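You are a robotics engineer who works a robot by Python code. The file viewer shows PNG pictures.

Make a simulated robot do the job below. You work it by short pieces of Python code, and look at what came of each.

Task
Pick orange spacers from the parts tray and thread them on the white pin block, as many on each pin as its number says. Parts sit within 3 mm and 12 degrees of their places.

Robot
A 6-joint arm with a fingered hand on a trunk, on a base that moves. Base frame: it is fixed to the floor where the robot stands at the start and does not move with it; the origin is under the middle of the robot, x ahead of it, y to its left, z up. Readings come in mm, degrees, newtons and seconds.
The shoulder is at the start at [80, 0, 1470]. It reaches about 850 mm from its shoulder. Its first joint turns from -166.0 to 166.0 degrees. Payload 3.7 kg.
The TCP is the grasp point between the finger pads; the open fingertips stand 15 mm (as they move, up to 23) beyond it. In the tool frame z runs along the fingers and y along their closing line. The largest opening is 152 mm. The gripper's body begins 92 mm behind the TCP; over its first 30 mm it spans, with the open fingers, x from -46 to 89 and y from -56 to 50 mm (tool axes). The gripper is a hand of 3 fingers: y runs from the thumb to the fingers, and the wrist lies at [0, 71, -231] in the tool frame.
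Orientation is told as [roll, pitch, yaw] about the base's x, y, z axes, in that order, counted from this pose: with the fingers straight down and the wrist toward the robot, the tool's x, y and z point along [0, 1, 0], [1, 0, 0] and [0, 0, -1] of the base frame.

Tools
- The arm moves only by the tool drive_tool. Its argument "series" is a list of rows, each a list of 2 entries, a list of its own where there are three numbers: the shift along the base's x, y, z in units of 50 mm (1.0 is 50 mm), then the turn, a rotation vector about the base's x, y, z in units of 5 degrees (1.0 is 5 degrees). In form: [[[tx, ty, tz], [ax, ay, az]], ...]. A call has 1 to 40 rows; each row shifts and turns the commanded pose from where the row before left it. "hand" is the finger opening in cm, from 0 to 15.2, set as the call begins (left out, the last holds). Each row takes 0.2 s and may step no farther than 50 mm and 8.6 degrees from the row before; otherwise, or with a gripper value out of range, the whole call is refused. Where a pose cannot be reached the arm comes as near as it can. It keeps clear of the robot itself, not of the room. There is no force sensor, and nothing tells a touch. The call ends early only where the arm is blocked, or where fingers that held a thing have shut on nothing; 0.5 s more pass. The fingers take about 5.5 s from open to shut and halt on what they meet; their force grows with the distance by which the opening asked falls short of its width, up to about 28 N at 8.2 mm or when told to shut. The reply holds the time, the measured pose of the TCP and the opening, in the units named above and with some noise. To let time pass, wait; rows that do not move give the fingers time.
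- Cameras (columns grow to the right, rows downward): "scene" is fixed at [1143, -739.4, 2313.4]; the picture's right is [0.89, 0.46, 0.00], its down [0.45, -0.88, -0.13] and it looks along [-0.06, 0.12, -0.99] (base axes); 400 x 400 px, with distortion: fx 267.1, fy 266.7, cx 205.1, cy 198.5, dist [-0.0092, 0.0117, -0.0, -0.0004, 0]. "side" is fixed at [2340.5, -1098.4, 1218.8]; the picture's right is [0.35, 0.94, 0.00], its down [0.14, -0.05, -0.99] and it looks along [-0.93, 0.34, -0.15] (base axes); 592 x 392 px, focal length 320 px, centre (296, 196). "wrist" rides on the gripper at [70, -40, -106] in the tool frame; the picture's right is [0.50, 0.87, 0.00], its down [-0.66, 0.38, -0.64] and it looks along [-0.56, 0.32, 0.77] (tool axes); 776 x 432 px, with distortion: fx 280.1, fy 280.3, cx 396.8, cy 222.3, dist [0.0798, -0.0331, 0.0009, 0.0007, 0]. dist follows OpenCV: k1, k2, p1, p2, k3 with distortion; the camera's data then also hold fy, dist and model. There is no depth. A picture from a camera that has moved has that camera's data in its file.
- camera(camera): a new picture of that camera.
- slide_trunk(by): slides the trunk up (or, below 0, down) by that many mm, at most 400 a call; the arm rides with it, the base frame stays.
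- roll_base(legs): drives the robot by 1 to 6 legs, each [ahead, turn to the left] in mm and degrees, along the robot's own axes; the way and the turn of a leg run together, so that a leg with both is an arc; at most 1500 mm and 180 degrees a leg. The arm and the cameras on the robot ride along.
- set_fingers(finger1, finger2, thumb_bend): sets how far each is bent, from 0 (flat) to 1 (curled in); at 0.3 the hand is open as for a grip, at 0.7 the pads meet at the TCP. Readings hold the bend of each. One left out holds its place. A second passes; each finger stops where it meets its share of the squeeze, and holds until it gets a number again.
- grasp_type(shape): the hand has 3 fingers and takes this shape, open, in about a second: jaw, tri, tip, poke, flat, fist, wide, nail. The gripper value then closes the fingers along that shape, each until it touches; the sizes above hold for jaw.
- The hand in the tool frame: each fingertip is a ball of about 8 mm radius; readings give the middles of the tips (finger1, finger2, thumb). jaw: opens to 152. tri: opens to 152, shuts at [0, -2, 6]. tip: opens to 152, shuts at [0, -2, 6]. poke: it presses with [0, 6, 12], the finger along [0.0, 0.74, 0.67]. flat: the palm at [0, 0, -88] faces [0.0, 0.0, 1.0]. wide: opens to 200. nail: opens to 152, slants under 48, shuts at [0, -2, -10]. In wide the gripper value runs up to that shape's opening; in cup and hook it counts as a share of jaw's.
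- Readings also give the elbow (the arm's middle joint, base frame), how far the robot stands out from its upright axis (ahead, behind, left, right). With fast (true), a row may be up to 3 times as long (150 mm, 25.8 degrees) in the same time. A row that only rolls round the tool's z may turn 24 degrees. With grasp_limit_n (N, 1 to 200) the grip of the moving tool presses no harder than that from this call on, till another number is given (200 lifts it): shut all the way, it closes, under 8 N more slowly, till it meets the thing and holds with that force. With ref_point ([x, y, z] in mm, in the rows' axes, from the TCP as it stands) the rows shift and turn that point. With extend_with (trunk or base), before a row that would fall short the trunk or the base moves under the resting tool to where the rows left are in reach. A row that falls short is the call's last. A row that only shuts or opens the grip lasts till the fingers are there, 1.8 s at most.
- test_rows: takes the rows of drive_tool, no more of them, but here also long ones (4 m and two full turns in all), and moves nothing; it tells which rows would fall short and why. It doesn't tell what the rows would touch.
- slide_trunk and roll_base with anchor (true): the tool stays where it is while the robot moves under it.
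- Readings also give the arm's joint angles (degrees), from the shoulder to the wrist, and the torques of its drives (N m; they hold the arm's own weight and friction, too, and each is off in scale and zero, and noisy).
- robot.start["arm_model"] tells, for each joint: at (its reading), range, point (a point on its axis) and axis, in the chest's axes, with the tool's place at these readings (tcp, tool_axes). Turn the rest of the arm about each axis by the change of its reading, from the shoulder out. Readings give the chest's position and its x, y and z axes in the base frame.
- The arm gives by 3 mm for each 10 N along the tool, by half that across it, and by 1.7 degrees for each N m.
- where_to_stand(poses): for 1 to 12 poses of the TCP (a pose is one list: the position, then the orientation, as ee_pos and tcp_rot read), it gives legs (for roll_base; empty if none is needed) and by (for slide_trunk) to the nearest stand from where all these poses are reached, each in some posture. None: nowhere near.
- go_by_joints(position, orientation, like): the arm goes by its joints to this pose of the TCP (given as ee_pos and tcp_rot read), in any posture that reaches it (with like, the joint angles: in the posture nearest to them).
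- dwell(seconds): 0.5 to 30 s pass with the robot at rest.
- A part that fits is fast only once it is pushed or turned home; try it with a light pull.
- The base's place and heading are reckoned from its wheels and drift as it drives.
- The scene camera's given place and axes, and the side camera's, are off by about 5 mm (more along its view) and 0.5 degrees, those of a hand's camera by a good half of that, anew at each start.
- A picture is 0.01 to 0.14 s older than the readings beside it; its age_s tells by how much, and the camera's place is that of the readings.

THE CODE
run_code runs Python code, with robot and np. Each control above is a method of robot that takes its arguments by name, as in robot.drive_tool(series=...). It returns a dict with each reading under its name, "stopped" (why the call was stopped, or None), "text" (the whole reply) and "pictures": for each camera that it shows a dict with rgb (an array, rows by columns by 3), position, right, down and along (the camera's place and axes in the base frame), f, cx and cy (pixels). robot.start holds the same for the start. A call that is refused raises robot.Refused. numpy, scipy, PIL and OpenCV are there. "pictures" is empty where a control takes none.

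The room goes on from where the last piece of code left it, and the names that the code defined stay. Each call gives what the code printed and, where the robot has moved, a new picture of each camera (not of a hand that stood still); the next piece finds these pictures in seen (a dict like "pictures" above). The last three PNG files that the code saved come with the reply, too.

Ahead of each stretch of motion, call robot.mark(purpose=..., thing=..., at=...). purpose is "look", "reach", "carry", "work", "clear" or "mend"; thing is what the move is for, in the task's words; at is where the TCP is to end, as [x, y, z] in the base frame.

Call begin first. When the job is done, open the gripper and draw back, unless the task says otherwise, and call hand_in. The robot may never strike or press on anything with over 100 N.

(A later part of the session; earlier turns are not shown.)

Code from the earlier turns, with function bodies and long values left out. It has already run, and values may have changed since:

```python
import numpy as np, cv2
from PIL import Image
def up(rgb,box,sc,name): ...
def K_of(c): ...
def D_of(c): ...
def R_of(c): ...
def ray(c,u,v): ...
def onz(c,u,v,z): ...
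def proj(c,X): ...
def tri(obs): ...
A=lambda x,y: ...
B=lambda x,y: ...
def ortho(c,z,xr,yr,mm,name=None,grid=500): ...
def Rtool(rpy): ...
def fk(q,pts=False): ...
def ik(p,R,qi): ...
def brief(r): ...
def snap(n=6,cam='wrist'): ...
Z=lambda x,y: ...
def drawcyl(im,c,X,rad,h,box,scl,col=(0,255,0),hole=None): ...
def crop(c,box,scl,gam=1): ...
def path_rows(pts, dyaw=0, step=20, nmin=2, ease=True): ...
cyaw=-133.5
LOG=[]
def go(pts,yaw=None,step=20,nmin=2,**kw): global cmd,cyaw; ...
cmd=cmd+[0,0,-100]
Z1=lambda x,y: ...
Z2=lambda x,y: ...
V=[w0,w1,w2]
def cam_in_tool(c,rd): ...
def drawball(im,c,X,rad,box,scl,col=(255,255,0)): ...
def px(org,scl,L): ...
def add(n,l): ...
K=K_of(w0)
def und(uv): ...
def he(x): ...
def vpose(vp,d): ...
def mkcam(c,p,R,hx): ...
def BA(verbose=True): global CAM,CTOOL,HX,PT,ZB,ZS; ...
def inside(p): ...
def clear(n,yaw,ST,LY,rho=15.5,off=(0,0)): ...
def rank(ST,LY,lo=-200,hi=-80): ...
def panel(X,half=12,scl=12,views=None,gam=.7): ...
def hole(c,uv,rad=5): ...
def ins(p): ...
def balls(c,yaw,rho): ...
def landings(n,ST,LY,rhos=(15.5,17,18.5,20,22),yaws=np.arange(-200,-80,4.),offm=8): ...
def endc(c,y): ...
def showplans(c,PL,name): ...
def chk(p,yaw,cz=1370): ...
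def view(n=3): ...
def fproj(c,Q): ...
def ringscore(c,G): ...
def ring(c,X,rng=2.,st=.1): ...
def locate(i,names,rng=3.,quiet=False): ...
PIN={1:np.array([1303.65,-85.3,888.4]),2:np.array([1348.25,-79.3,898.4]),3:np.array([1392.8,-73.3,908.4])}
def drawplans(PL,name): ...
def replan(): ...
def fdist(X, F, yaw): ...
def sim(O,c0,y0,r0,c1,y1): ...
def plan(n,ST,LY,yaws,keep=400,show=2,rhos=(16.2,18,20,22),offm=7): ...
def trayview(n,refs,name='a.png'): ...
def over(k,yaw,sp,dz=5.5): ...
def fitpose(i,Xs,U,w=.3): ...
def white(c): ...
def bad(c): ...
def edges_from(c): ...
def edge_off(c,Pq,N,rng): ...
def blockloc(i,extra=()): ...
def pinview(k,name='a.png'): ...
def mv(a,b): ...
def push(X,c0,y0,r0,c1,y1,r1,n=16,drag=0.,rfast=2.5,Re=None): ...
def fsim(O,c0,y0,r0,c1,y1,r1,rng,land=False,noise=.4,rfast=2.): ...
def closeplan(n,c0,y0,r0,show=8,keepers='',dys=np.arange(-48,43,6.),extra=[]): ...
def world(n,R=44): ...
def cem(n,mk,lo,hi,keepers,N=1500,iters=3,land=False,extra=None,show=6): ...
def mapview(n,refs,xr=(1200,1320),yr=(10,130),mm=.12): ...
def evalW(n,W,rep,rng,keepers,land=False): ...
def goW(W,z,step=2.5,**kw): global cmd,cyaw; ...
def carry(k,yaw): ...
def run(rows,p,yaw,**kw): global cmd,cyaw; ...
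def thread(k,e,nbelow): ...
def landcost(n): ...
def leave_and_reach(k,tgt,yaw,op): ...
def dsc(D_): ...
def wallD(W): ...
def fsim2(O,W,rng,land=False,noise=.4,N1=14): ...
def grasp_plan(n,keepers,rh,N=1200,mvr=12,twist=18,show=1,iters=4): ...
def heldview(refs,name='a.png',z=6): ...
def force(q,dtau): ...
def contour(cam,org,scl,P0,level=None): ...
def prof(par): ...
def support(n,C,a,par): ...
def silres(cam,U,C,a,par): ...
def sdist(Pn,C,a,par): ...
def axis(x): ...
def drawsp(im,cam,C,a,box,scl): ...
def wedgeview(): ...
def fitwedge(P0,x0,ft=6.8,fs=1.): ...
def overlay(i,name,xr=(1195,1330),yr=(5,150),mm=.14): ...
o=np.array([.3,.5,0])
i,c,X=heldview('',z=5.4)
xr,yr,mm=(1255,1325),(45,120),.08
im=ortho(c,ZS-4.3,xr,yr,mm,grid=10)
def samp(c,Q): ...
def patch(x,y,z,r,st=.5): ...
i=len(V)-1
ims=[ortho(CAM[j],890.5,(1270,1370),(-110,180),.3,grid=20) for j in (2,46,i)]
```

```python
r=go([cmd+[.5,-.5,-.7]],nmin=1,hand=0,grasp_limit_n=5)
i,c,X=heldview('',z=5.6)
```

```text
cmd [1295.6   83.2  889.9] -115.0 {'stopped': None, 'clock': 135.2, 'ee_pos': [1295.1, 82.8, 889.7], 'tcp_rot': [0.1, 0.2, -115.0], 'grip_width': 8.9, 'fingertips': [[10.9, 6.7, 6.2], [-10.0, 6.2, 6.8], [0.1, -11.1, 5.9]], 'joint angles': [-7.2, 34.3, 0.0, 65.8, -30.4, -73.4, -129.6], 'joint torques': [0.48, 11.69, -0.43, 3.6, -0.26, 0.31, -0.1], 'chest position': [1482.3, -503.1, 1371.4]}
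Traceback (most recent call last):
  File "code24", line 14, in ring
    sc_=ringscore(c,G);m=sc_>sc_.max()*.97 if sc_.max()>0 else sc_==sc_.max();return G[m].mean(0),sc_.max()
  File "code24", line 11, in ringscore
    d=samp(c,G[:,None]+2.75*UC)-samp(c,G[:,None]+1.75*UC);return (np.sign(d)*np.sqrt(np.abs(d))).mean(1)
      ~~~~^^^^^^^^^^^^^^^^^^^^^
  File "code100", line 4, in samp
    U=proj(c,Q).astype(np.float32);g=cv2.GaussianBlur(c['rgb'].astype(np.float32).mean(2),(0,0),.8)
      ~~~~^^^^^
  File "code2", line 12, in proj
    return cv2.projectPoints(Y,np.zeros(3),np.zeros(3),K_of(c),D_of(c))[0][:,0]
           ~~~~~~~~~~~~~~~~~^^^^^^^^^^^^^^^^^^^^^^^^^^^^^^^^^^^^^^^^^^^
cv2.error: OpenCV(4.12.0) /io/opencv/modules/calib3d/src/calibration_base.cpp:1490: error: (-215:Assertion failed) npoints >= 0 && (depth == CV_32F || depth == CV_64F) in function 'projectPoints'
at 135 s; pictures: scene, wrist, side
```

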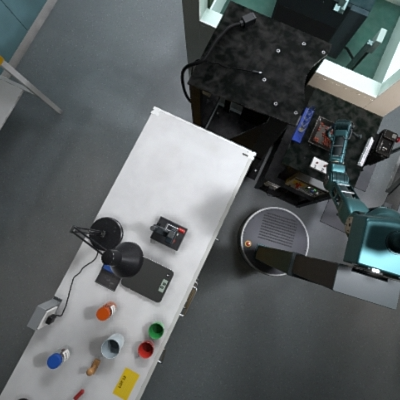

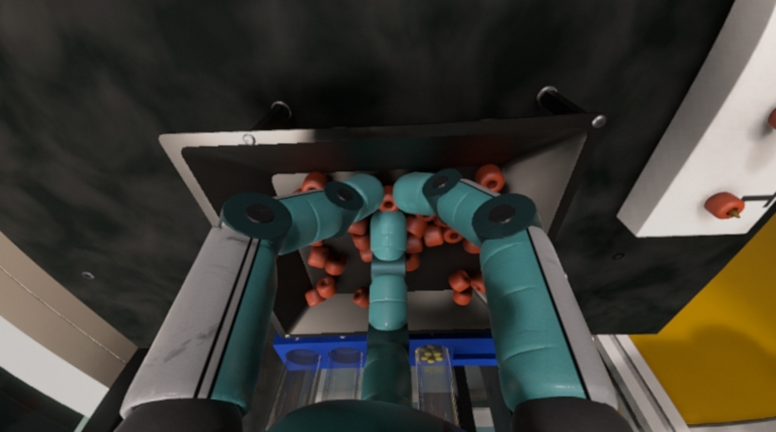

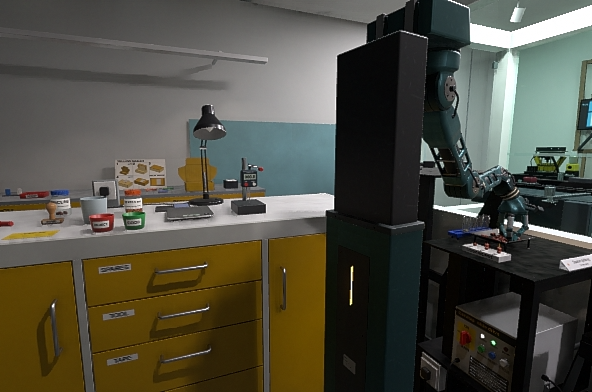

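```python
import linecache,re
src=''.join(linecache.getlines('code24'))
m=re.search(r'^def samp\(.*?(?=^\S)',src[src.index('def samp'):]+'\n#',re.S|re.M)
print(m.group(0));exec(m.group(0))
c=CAM[-1];ct=mkcam(c,np.zeros(3),np.eye(3),HX)
X,q=ring(ct,np.array([0,0,5.6]),3,.15);print(X,q)
box=(330,145,450,255);im=crop(c,box,8,.8);drawcyl(im,ct,X,5.5,-10,box,8,hole=2.2);Image.fromarray(im).save('a.png')
```

```text
[-0.27  0.9   5.6 ] 7.126086
at 135 s; pictures: a.png
```

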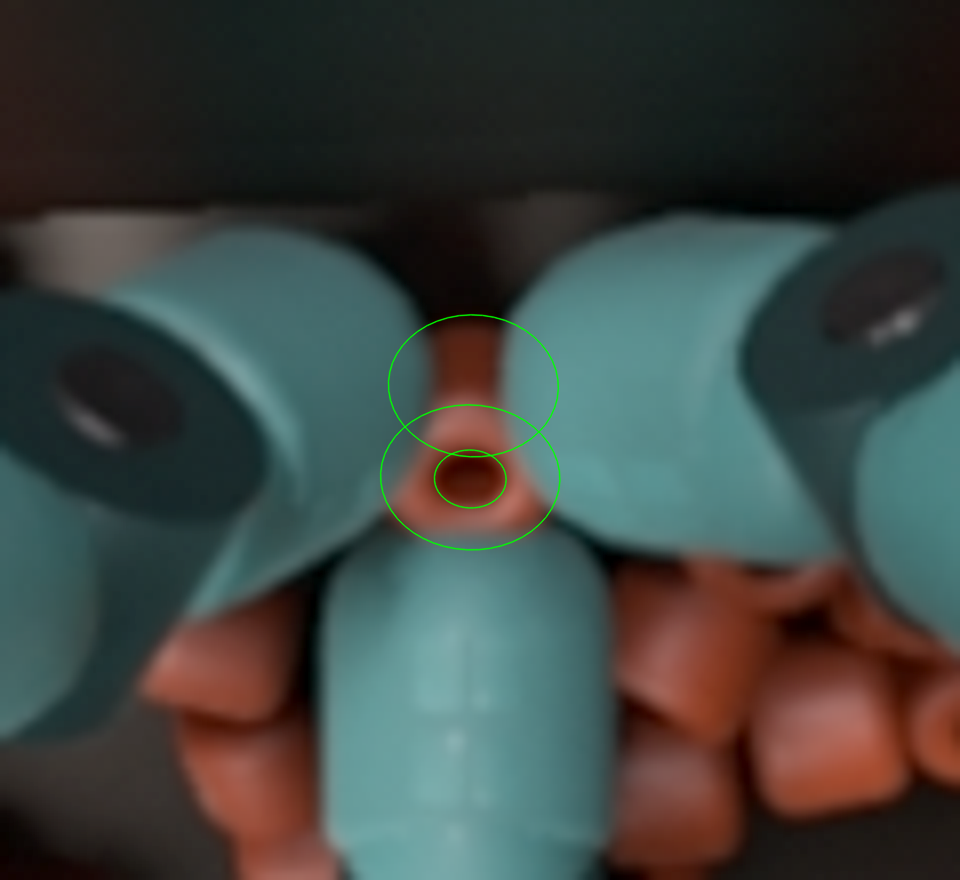

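```python
robot.mark(purpose='carry',thing='orange spacer to pin 3',at=[1393,-73,910.5])
r=go([cmd+[0,0,26]],step=6.5)
i,c,X=heldview('',z=6);sp=X
```

```text
cmd [1295.6   83.2  915.9] -115.0 {'stopped': None, 'clock': 136.4, 'ee_pos': [1293.3, 82.0, 915.0], 'tcp_rot': [0.1, 0.2, -114.9], 'grip_width': 8.8, 'fingertips': [[10.9, 6.7, 6.2], [-10.0, 6.2, 6.8], [0.1, -11.1, 5.9]], 'joint angles': [-7.4, 34.8, 0.0, 70.5, -29.8, -78.0, -132.1], 'joint torques': [0.81, 13.3, -0.19, 3.99, -0.32, 0.31, -0.09], 'chest position': [1482.2, -502.9, 1371.4]}
bore in tool [-0.18  0.99  6.  ] 7.1
at 136 s; pictures: scene, wrist, side, a.png
```

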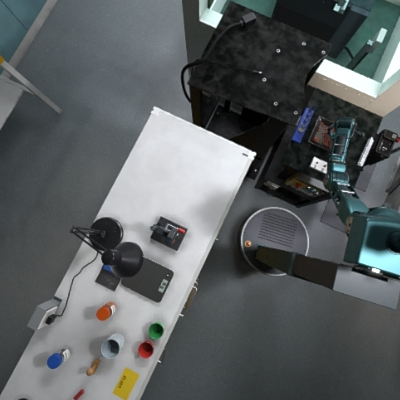

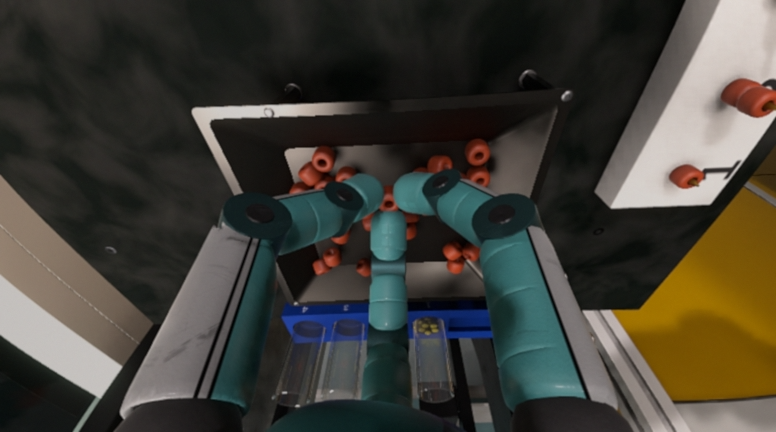

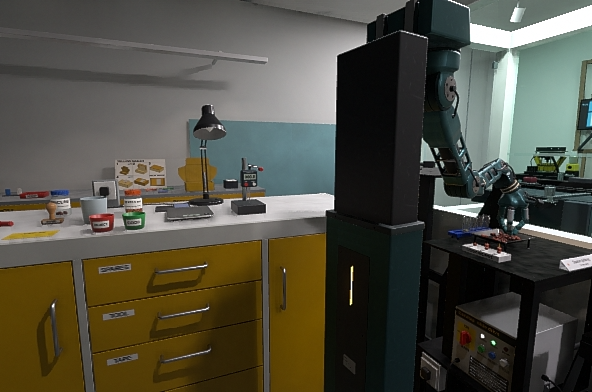

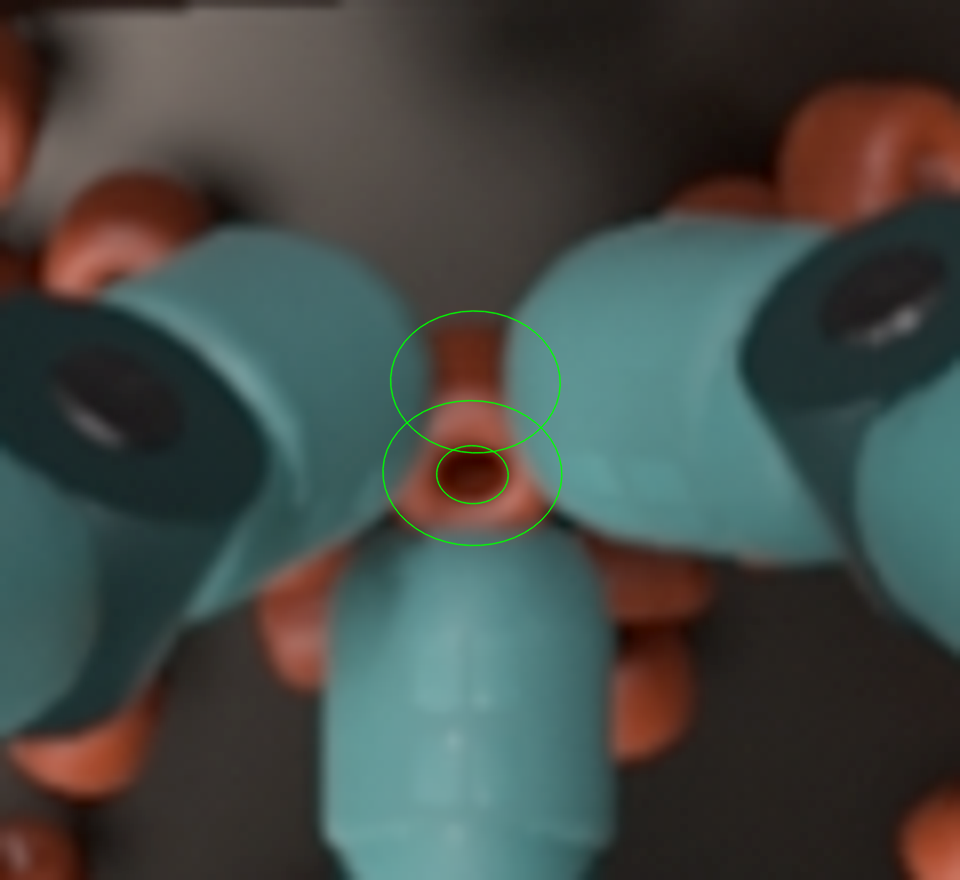

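```python
res=chk(over(3,-115,sp,2.5),-115);print(res)
assert res[1]<.1
r=carry(3,-115)
i,c,e=pinview(3)
X,q=ring(mkcam(c,np.zeros(3),np.eye(3),HX),np.array([0,0,6.]),3,.15);print(X,q)
```

```text
(array([  -1.71,    6.1 ,    0.  ,  119.33,  -26.2 ,  -93.61, -145.94]), np.float64(7.571670426209649e-13))
cmd [1393.63  -72.18  926.9 ] -115.0 {'stopped': None, 'clock': 139.3, 'ee_pos': [1392.6, -70.0, 925.7], 'tcp_rot': [0.1, 0.2, -115.0], 'grip_width': 8.8, 'joint angles': [-2.1, 6.1, 0.0, 118.8, -26.4, -93.0, -145.6], 'joint torques': [0.33, 6.6, -0.41, 4.21, -0.2, 0.43, -0.07]}
Traceback (most recent call last):
  File "code104", line 5, in <module>
    i,c,e=pinview(3)
          ~~~~~~~^^^
  File "code46", line 4, in pinview
    i=view();c=blockloc(i)
               ~~~~~~~~^^^
  File "code45", line 7, in blockloc
    Pq,N=EP[ok],EN[ok];U=fproj(c,Pq+t[ok,None]*N);dirs=np.c_[und(U),np.ones(len(U))];wt=np.sqrt(60/max(60,len(U)))
                                                             ~~~^^^
  File "code17", line 22, in und
    def und(uv): return cv2.undistortPointsIter(np.array(uv,float).reshape(-1,1,2),K,D,None,None,(3,50,1e-9))[:,0]
                        ~~~~~~~~~~~~~~~~~~~~~~~^^^^^^^^^^^^^^^^^^^^^^^^^^^^^^^^^^^^^^^^^^^^^^^^^^^^^^^^^^^^^^
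cv2.error: OpenCV(4.12.0) /io/opencv/modules/calib3d/src/undistort.dispatch.cpp:362: error: (-215:Assertion failed) CV_IS_MAT(_distCoeffs) && (_distCoeffs->rows == 1 || _distCoeffs->cols == 1) && (_distCoeffs->rows*_distCoeffs->cols == 4 || _distCoeffs->rows*_distCoeffs->cols == 5 || _distCoeffs->rows*_distCoeffs->cols == 8 || _distCoeffs->rows*_distCoeffs->cols == 12 || _distCoeffs->rows*_distCoeffs->cols == 14) in function 'cvUndistortPointsInternal'
at 139 s; pictures: scene, wrist, side
```

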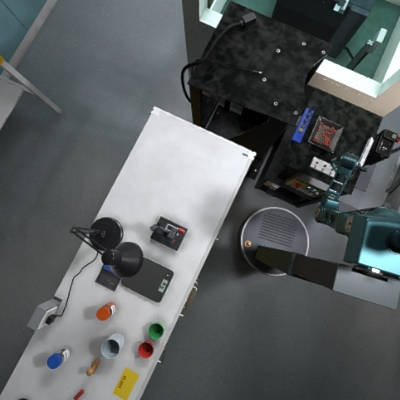

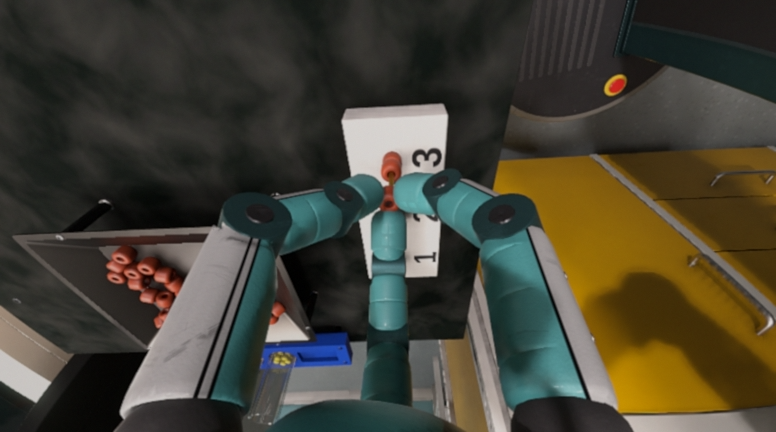

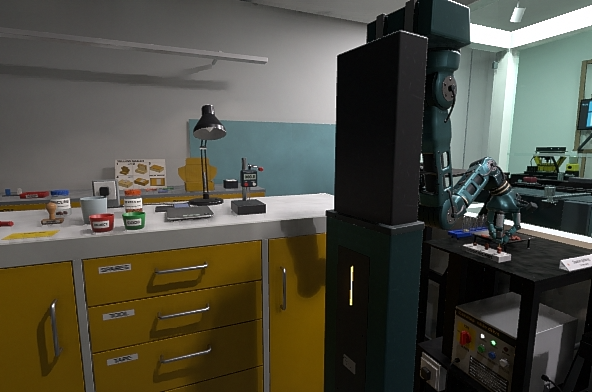

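```python
i=len(V)-1;D=np.array(D_of(CAM[i]),float);print(D,K)
c=blockloc(i)
X,q=ring(mkcam(c,np.zeros(3),np.eye(3),HX),np.array([0,0,6.]),3,.15);print(X,q,sp)
box=(340,130,440,230);im=crop(c,box,9,.8);Image.fromarray(im).save('b.png')
drawcyl(im,CTOOL,sp,5.5,-10,box,9,hole=2.2);drawcyl(im,c,PIN[3],1.5,35,box,9,col=(0,0,255))
Image.fromarray(im).save('a.png');b=c['tcp']+c['Rt']@(sp+[0,0,10]);e=PIN[3]-b;print('pin tip - spacer bottom',e)
```

```text
[ 0.08 -0.03  0.    0.    0.  ] [[280.1   0.  396.8]
 [  0.  280.3 222.3]
 [  0.    0.    1. ]]
blockloc n 441 dev [-0.1   0.82  0.68  0.04  0.01 -0.15] med 0.1
[-0.18  0.93  6.  ] 6.245845 [-0.18  0.99  6.  ]
pin tip - spacer bottom [-0.2  -1.13 -3.17]
at 139 s; pictures: b.png, a.png
```

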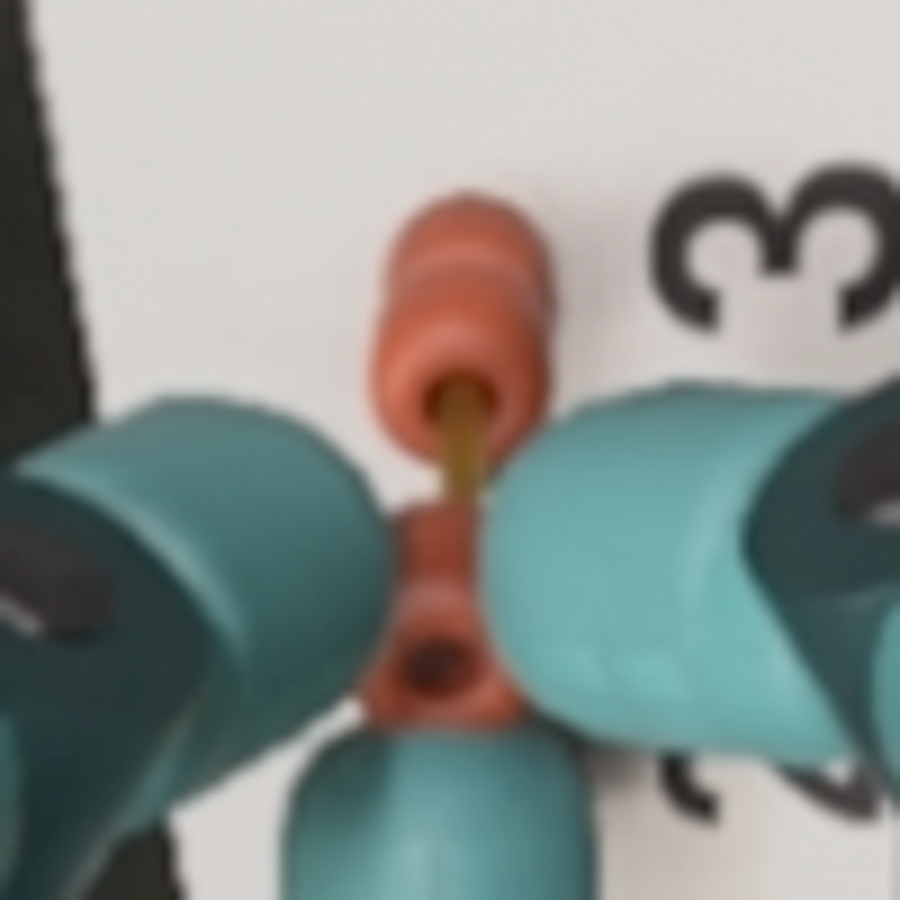

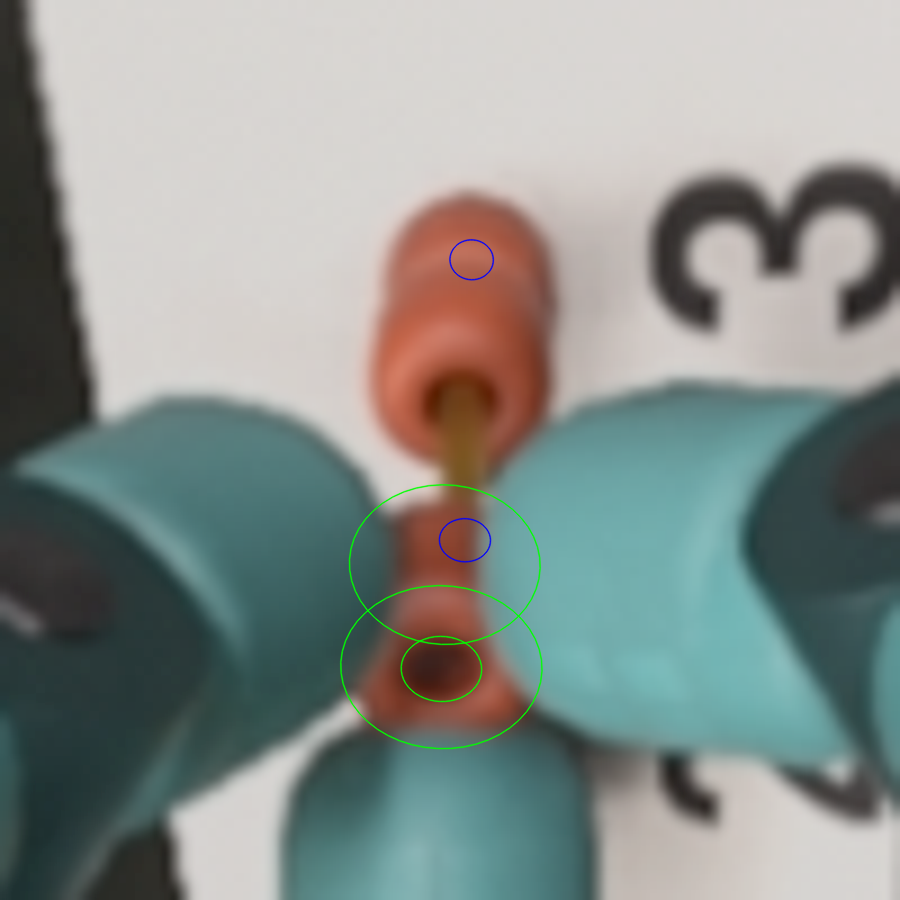

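```python
xy=cmd[:2]+e[:2]*.9
r=goW([(*xy,cyaw)]*3,[cmd[2]-2.2,cmd[2]-8,909.6],step=3)
i,c,e=pinview(3)
Image.fromarray(crop(c,(340,130,440,230),9,.8)).save('b.png')
```

```text
cmd [1393.45  -73.2   909.6 ] -115.0 {'stopped': None, 'clock': 141.2, 'ee_pos': [1392.6, -72.2, 908.3], 'tcp_rot': [0.2, 0.2, -115.0], 'grip_width': 9.0, 'fingertips': [[10.3, 6.3, 5.7], [-10.5, 5.8, 5.4], [0.1, -11.1, 5.9]], 'joint angles': [-2.2, 4.6, 0.0, 116.6, -26.5, -89.8, -143.9], 'joint torques': [0.18, 6.31, -0.35, 4.3, -0.13, 0.48, -0.06]}
blockloc n 536 dev [ 0.    0.46  0.99  0.08 -0.04 -0.12] med 0.13
pin tip - spacer bottom [-0.13  0.24 13.81]
at 141 s; pictures: scene, wrist, side, a.png, b.png
```

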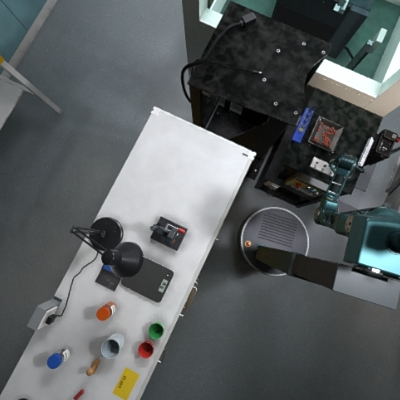

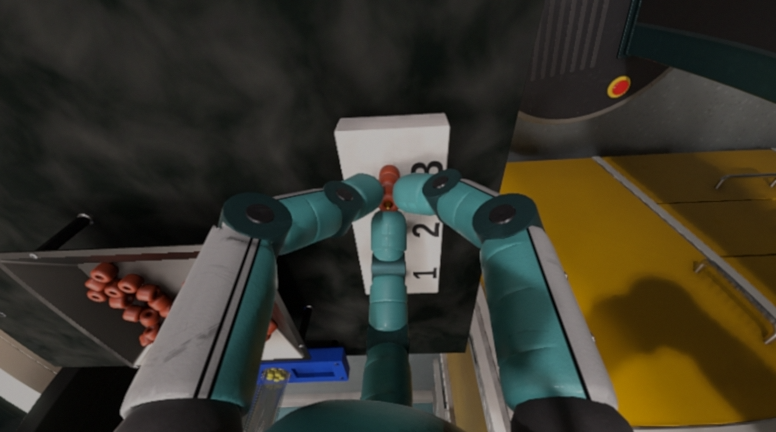

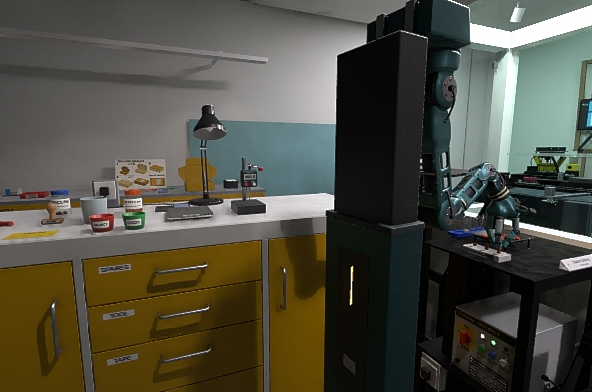

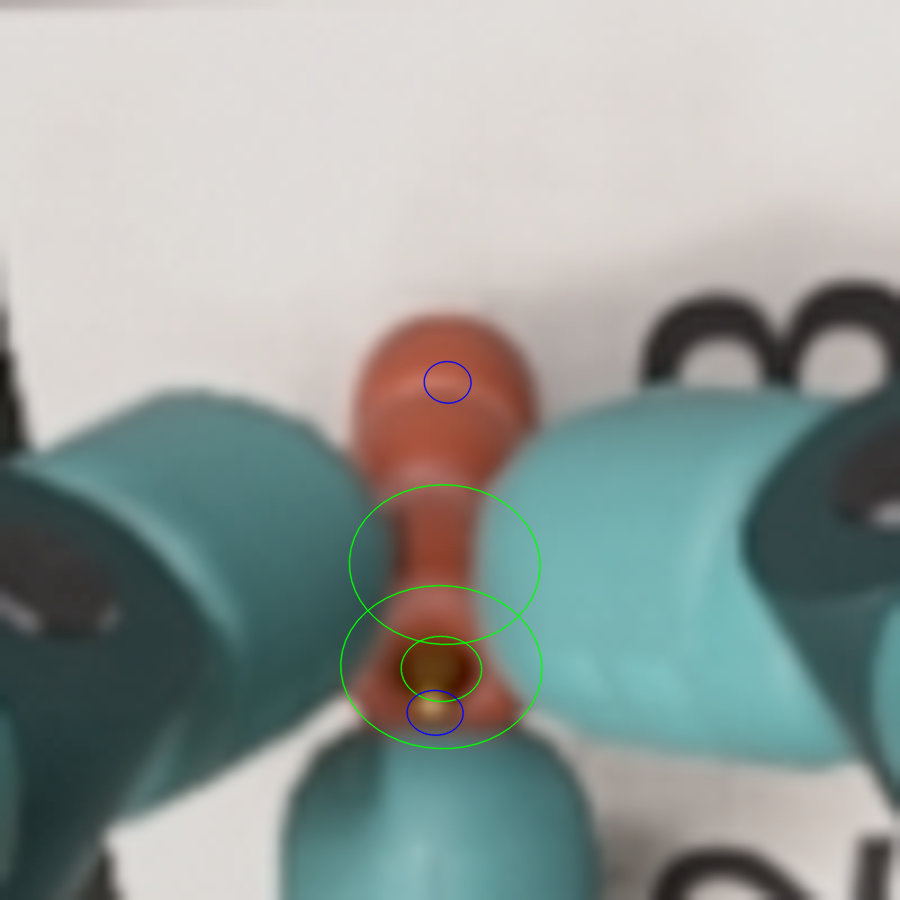

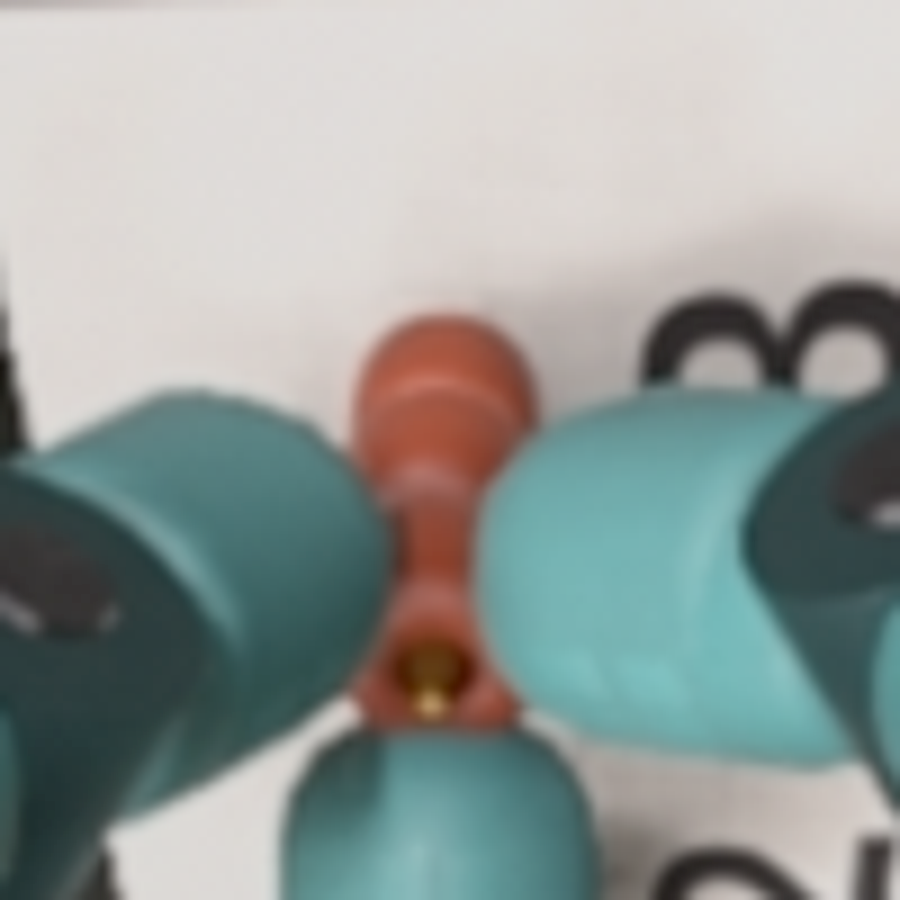

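```python
p=cmd+[0,40,150]
rows=[[[0,0,8/50],[0,0,0]],[[0,0,12/50],[0,0,0]],[[0,0,15/50],[0,0,0]]]+path_rows(np.array([[0,8,40],[0,40,115.]]),0,24)
t=robot.test_rows(series=rows);print(t['text']);res=chk(p,cyaw);print(res)
assert res[1]<.1
robot.mark(purpose='clear',thing='orange spacer on pin 3',at=[float(v) for v in p.round(1)])
r=go([cmd],nmin=1,hand=2.2)
```

```text
every row is in reach
fingertips at the last pose, as now bent (base frame): [[1399.0, -43.0, 1052.0], [1380.0, -34.0, 1053.0], [1397.0, -22.0, 1052.0]]
(array([   0.32,   26.13,    0.  ,  124.23,  -27.98, -115.  , -158.88]), np.float64(1.3082319552285742))
Traceback (most recent call last):
  File "code107", line 5, in <module>
    assert res[1]<.1
           ^^^^^^^^^
AssertionError
at 141 s; pictures: scene, wrist, side
```

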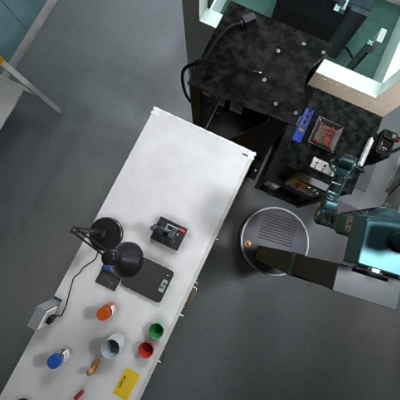

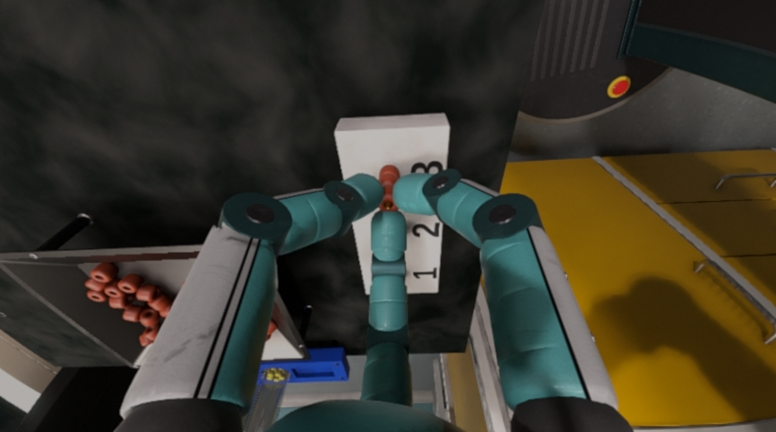

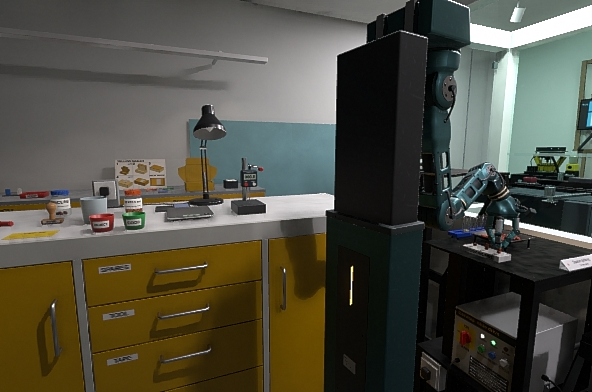

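```python
p=cmd+[0,38,125]
rows=[[[0,0,8/50],[0,0,0]],[[0,0,12/50],[0,0,0]],[[0,0,15/50],[0,0,0]]]+path_rows(np.array([[0,8,35],[0,38,90.]]),0,24)
res=chk(p,cyaw);print(res)
assert res[1]<.1
robot.mark(purpose='clear',thing='orange spacer on pin 3',at=[float(v) for v in p.round(1)])
r=go([cmd],nmin=1,hand=2.2)
assert r['grip_width']>16 and not r['stopped']
r=run(rows,p,cyaw,hand=4.0)
i=view();c=CAM[i]
Image.fromarray(crop(c,(330,40,510,190),6,.8)).save('a.png')
s=robot.camera(camera='side')['pictures']['side']['rgb']
Image.fromarray(cv2.resize(s[195:285,430:592],None,fx=8,fy=8,interpolation=cv2.INTER_CUBIC)).save('b.png')
Image.fromarray(cv2.resize(c['rgb'],None,fx=2,fy=2,interpolation=cv2.INTER_CUBIC)).save('c.png')
```

```text
(array([   0.29,   22.68,    0.  ,  123.07,  -27.06, -111.19, -156.51]), np.float64(2.5085343401461153e-13))
cmd [1393.45  -73.2   909.6 ] -115.0 {'stopped': None, 'clock': 142.3, 'ee_pos': [1392.4, -72.1, 908.4], 'tcp_rot': [0.1, 0.2, -115.0], 'grip_width': 20.6, 'fingertips': [[15.4, 9.3, 5.4], [-16.2, 8.9, 6.1], [0.3, -18.6, 5.2]], 'joint angles': [-2.2, 4.7, 0.0, 116.6, -26.5, -89.8, -143.9], 'joint torques': [0.46, 6.48, -0.29, 3.86, -0.26, 0.47, -0.08], 'chest position': [1482.2, -502.9, 1371.4]}
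cmd [1393.45  -35.2  1034.6 ] -115.0 {'stopped': None, 'clock': 144.3, 'ee_pos': [1394.1, -36.1, 1033.6], 'tcp_rot': [0.2, 0.1, -115.0], 'grip_width': 39.1, 'joint angles': [0.1, 22.5, 0.0, 123.1, -27.2, -110.9, -156.5], 'joint torques': [0.01, 9.67, -0.36, 2.86, -0.14, 0.62, -0.04]}
at 144 s; pictures: scene, wrist, side, a.png, b.png, c.png
```

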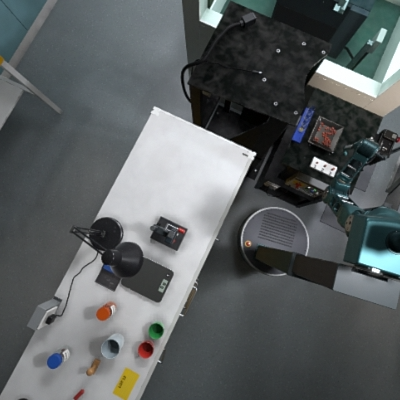

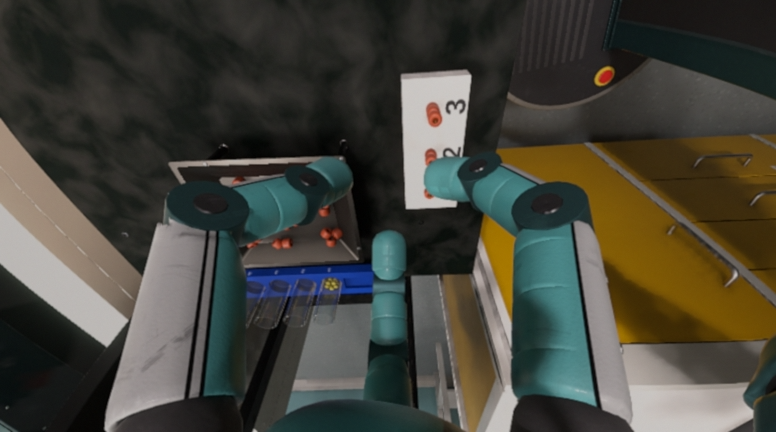

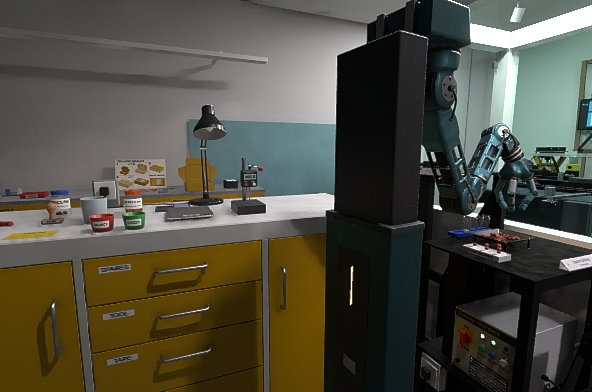

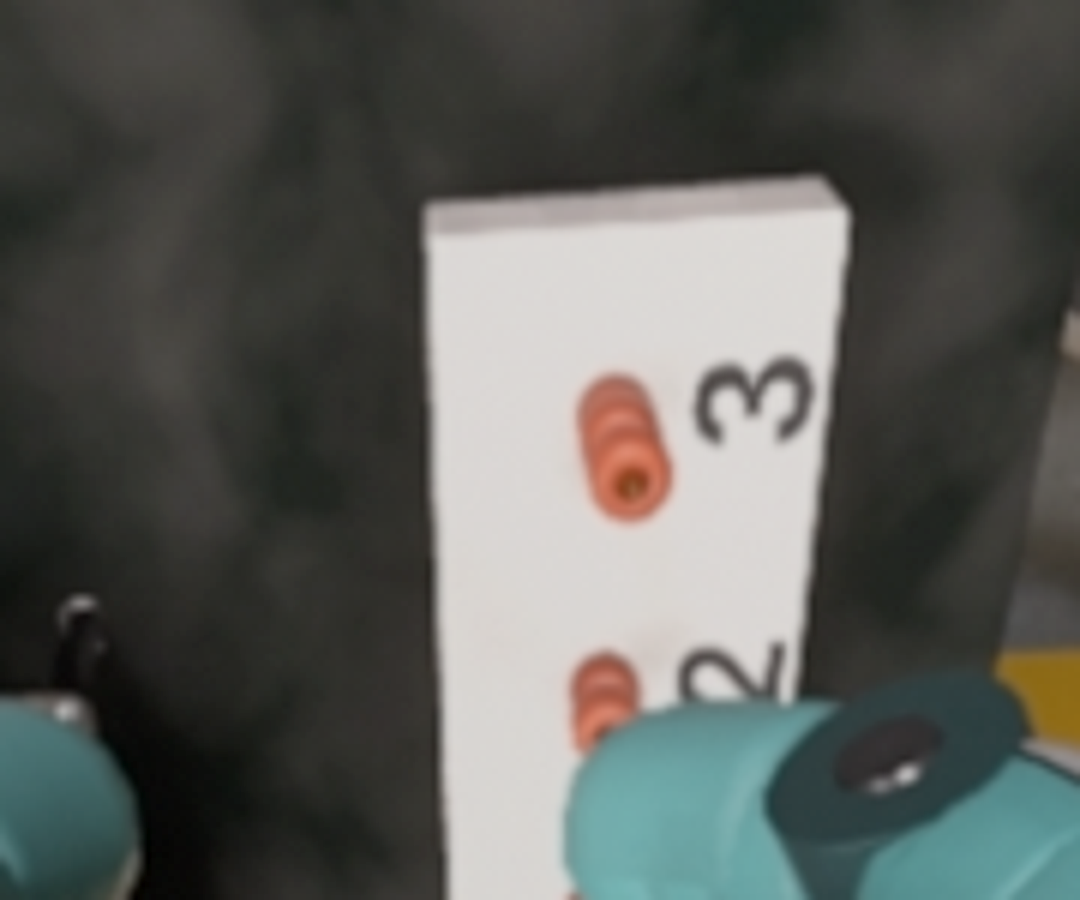

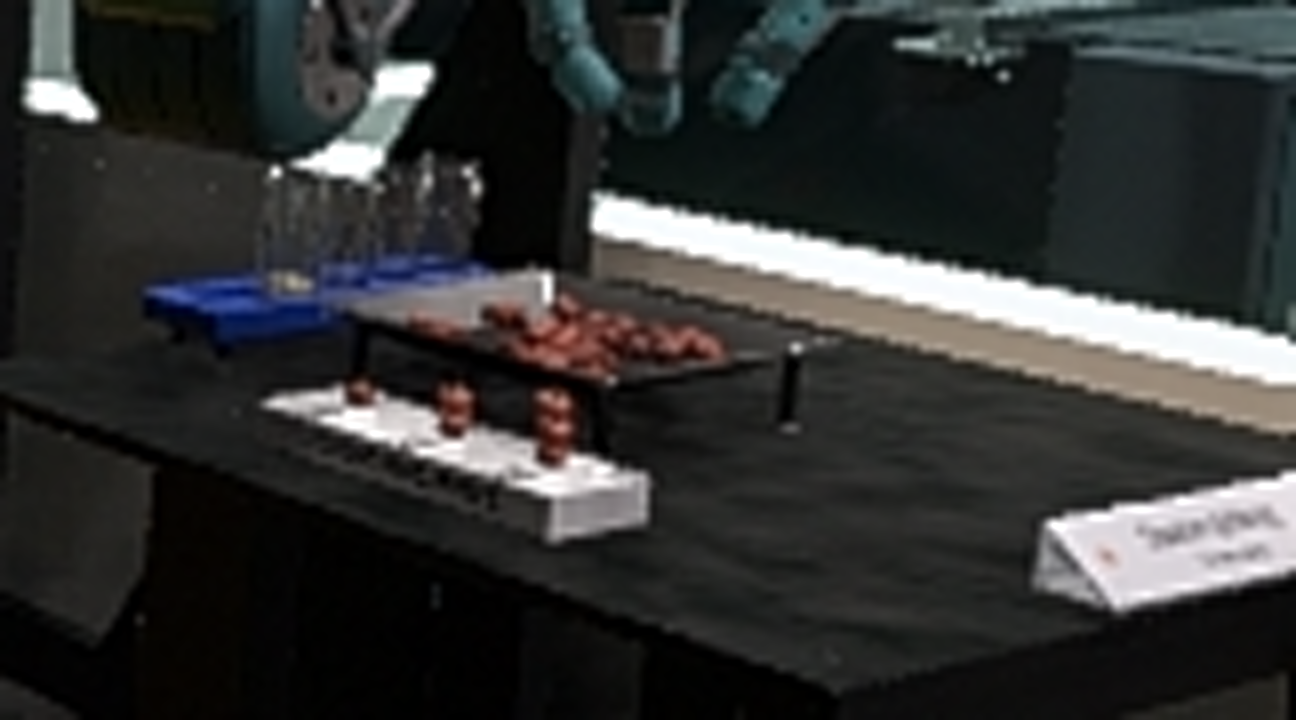

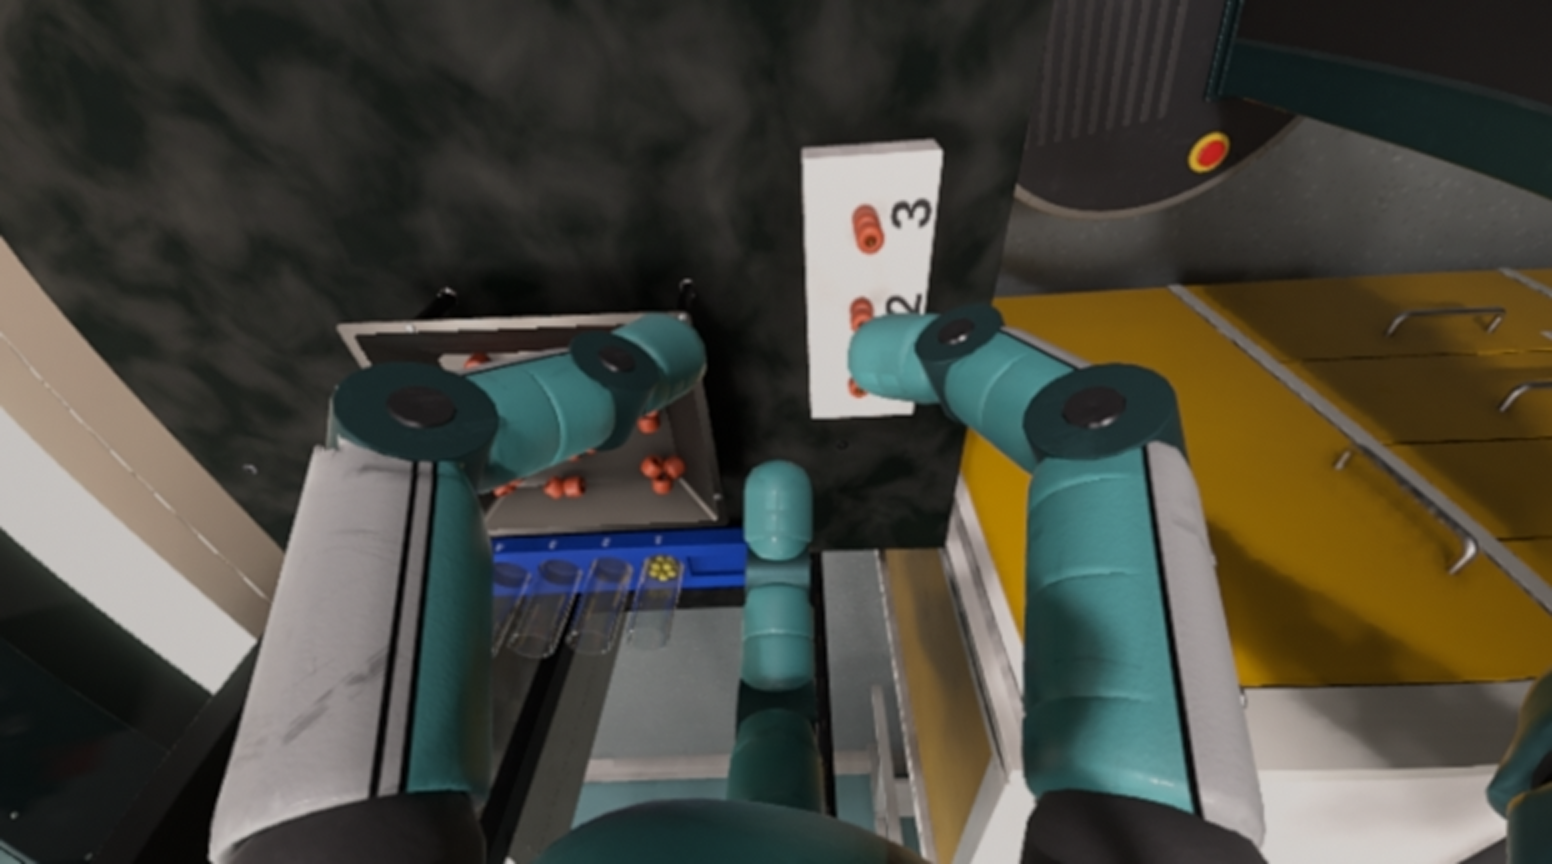

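Request:
hand_in()

```text
Handed in.
```

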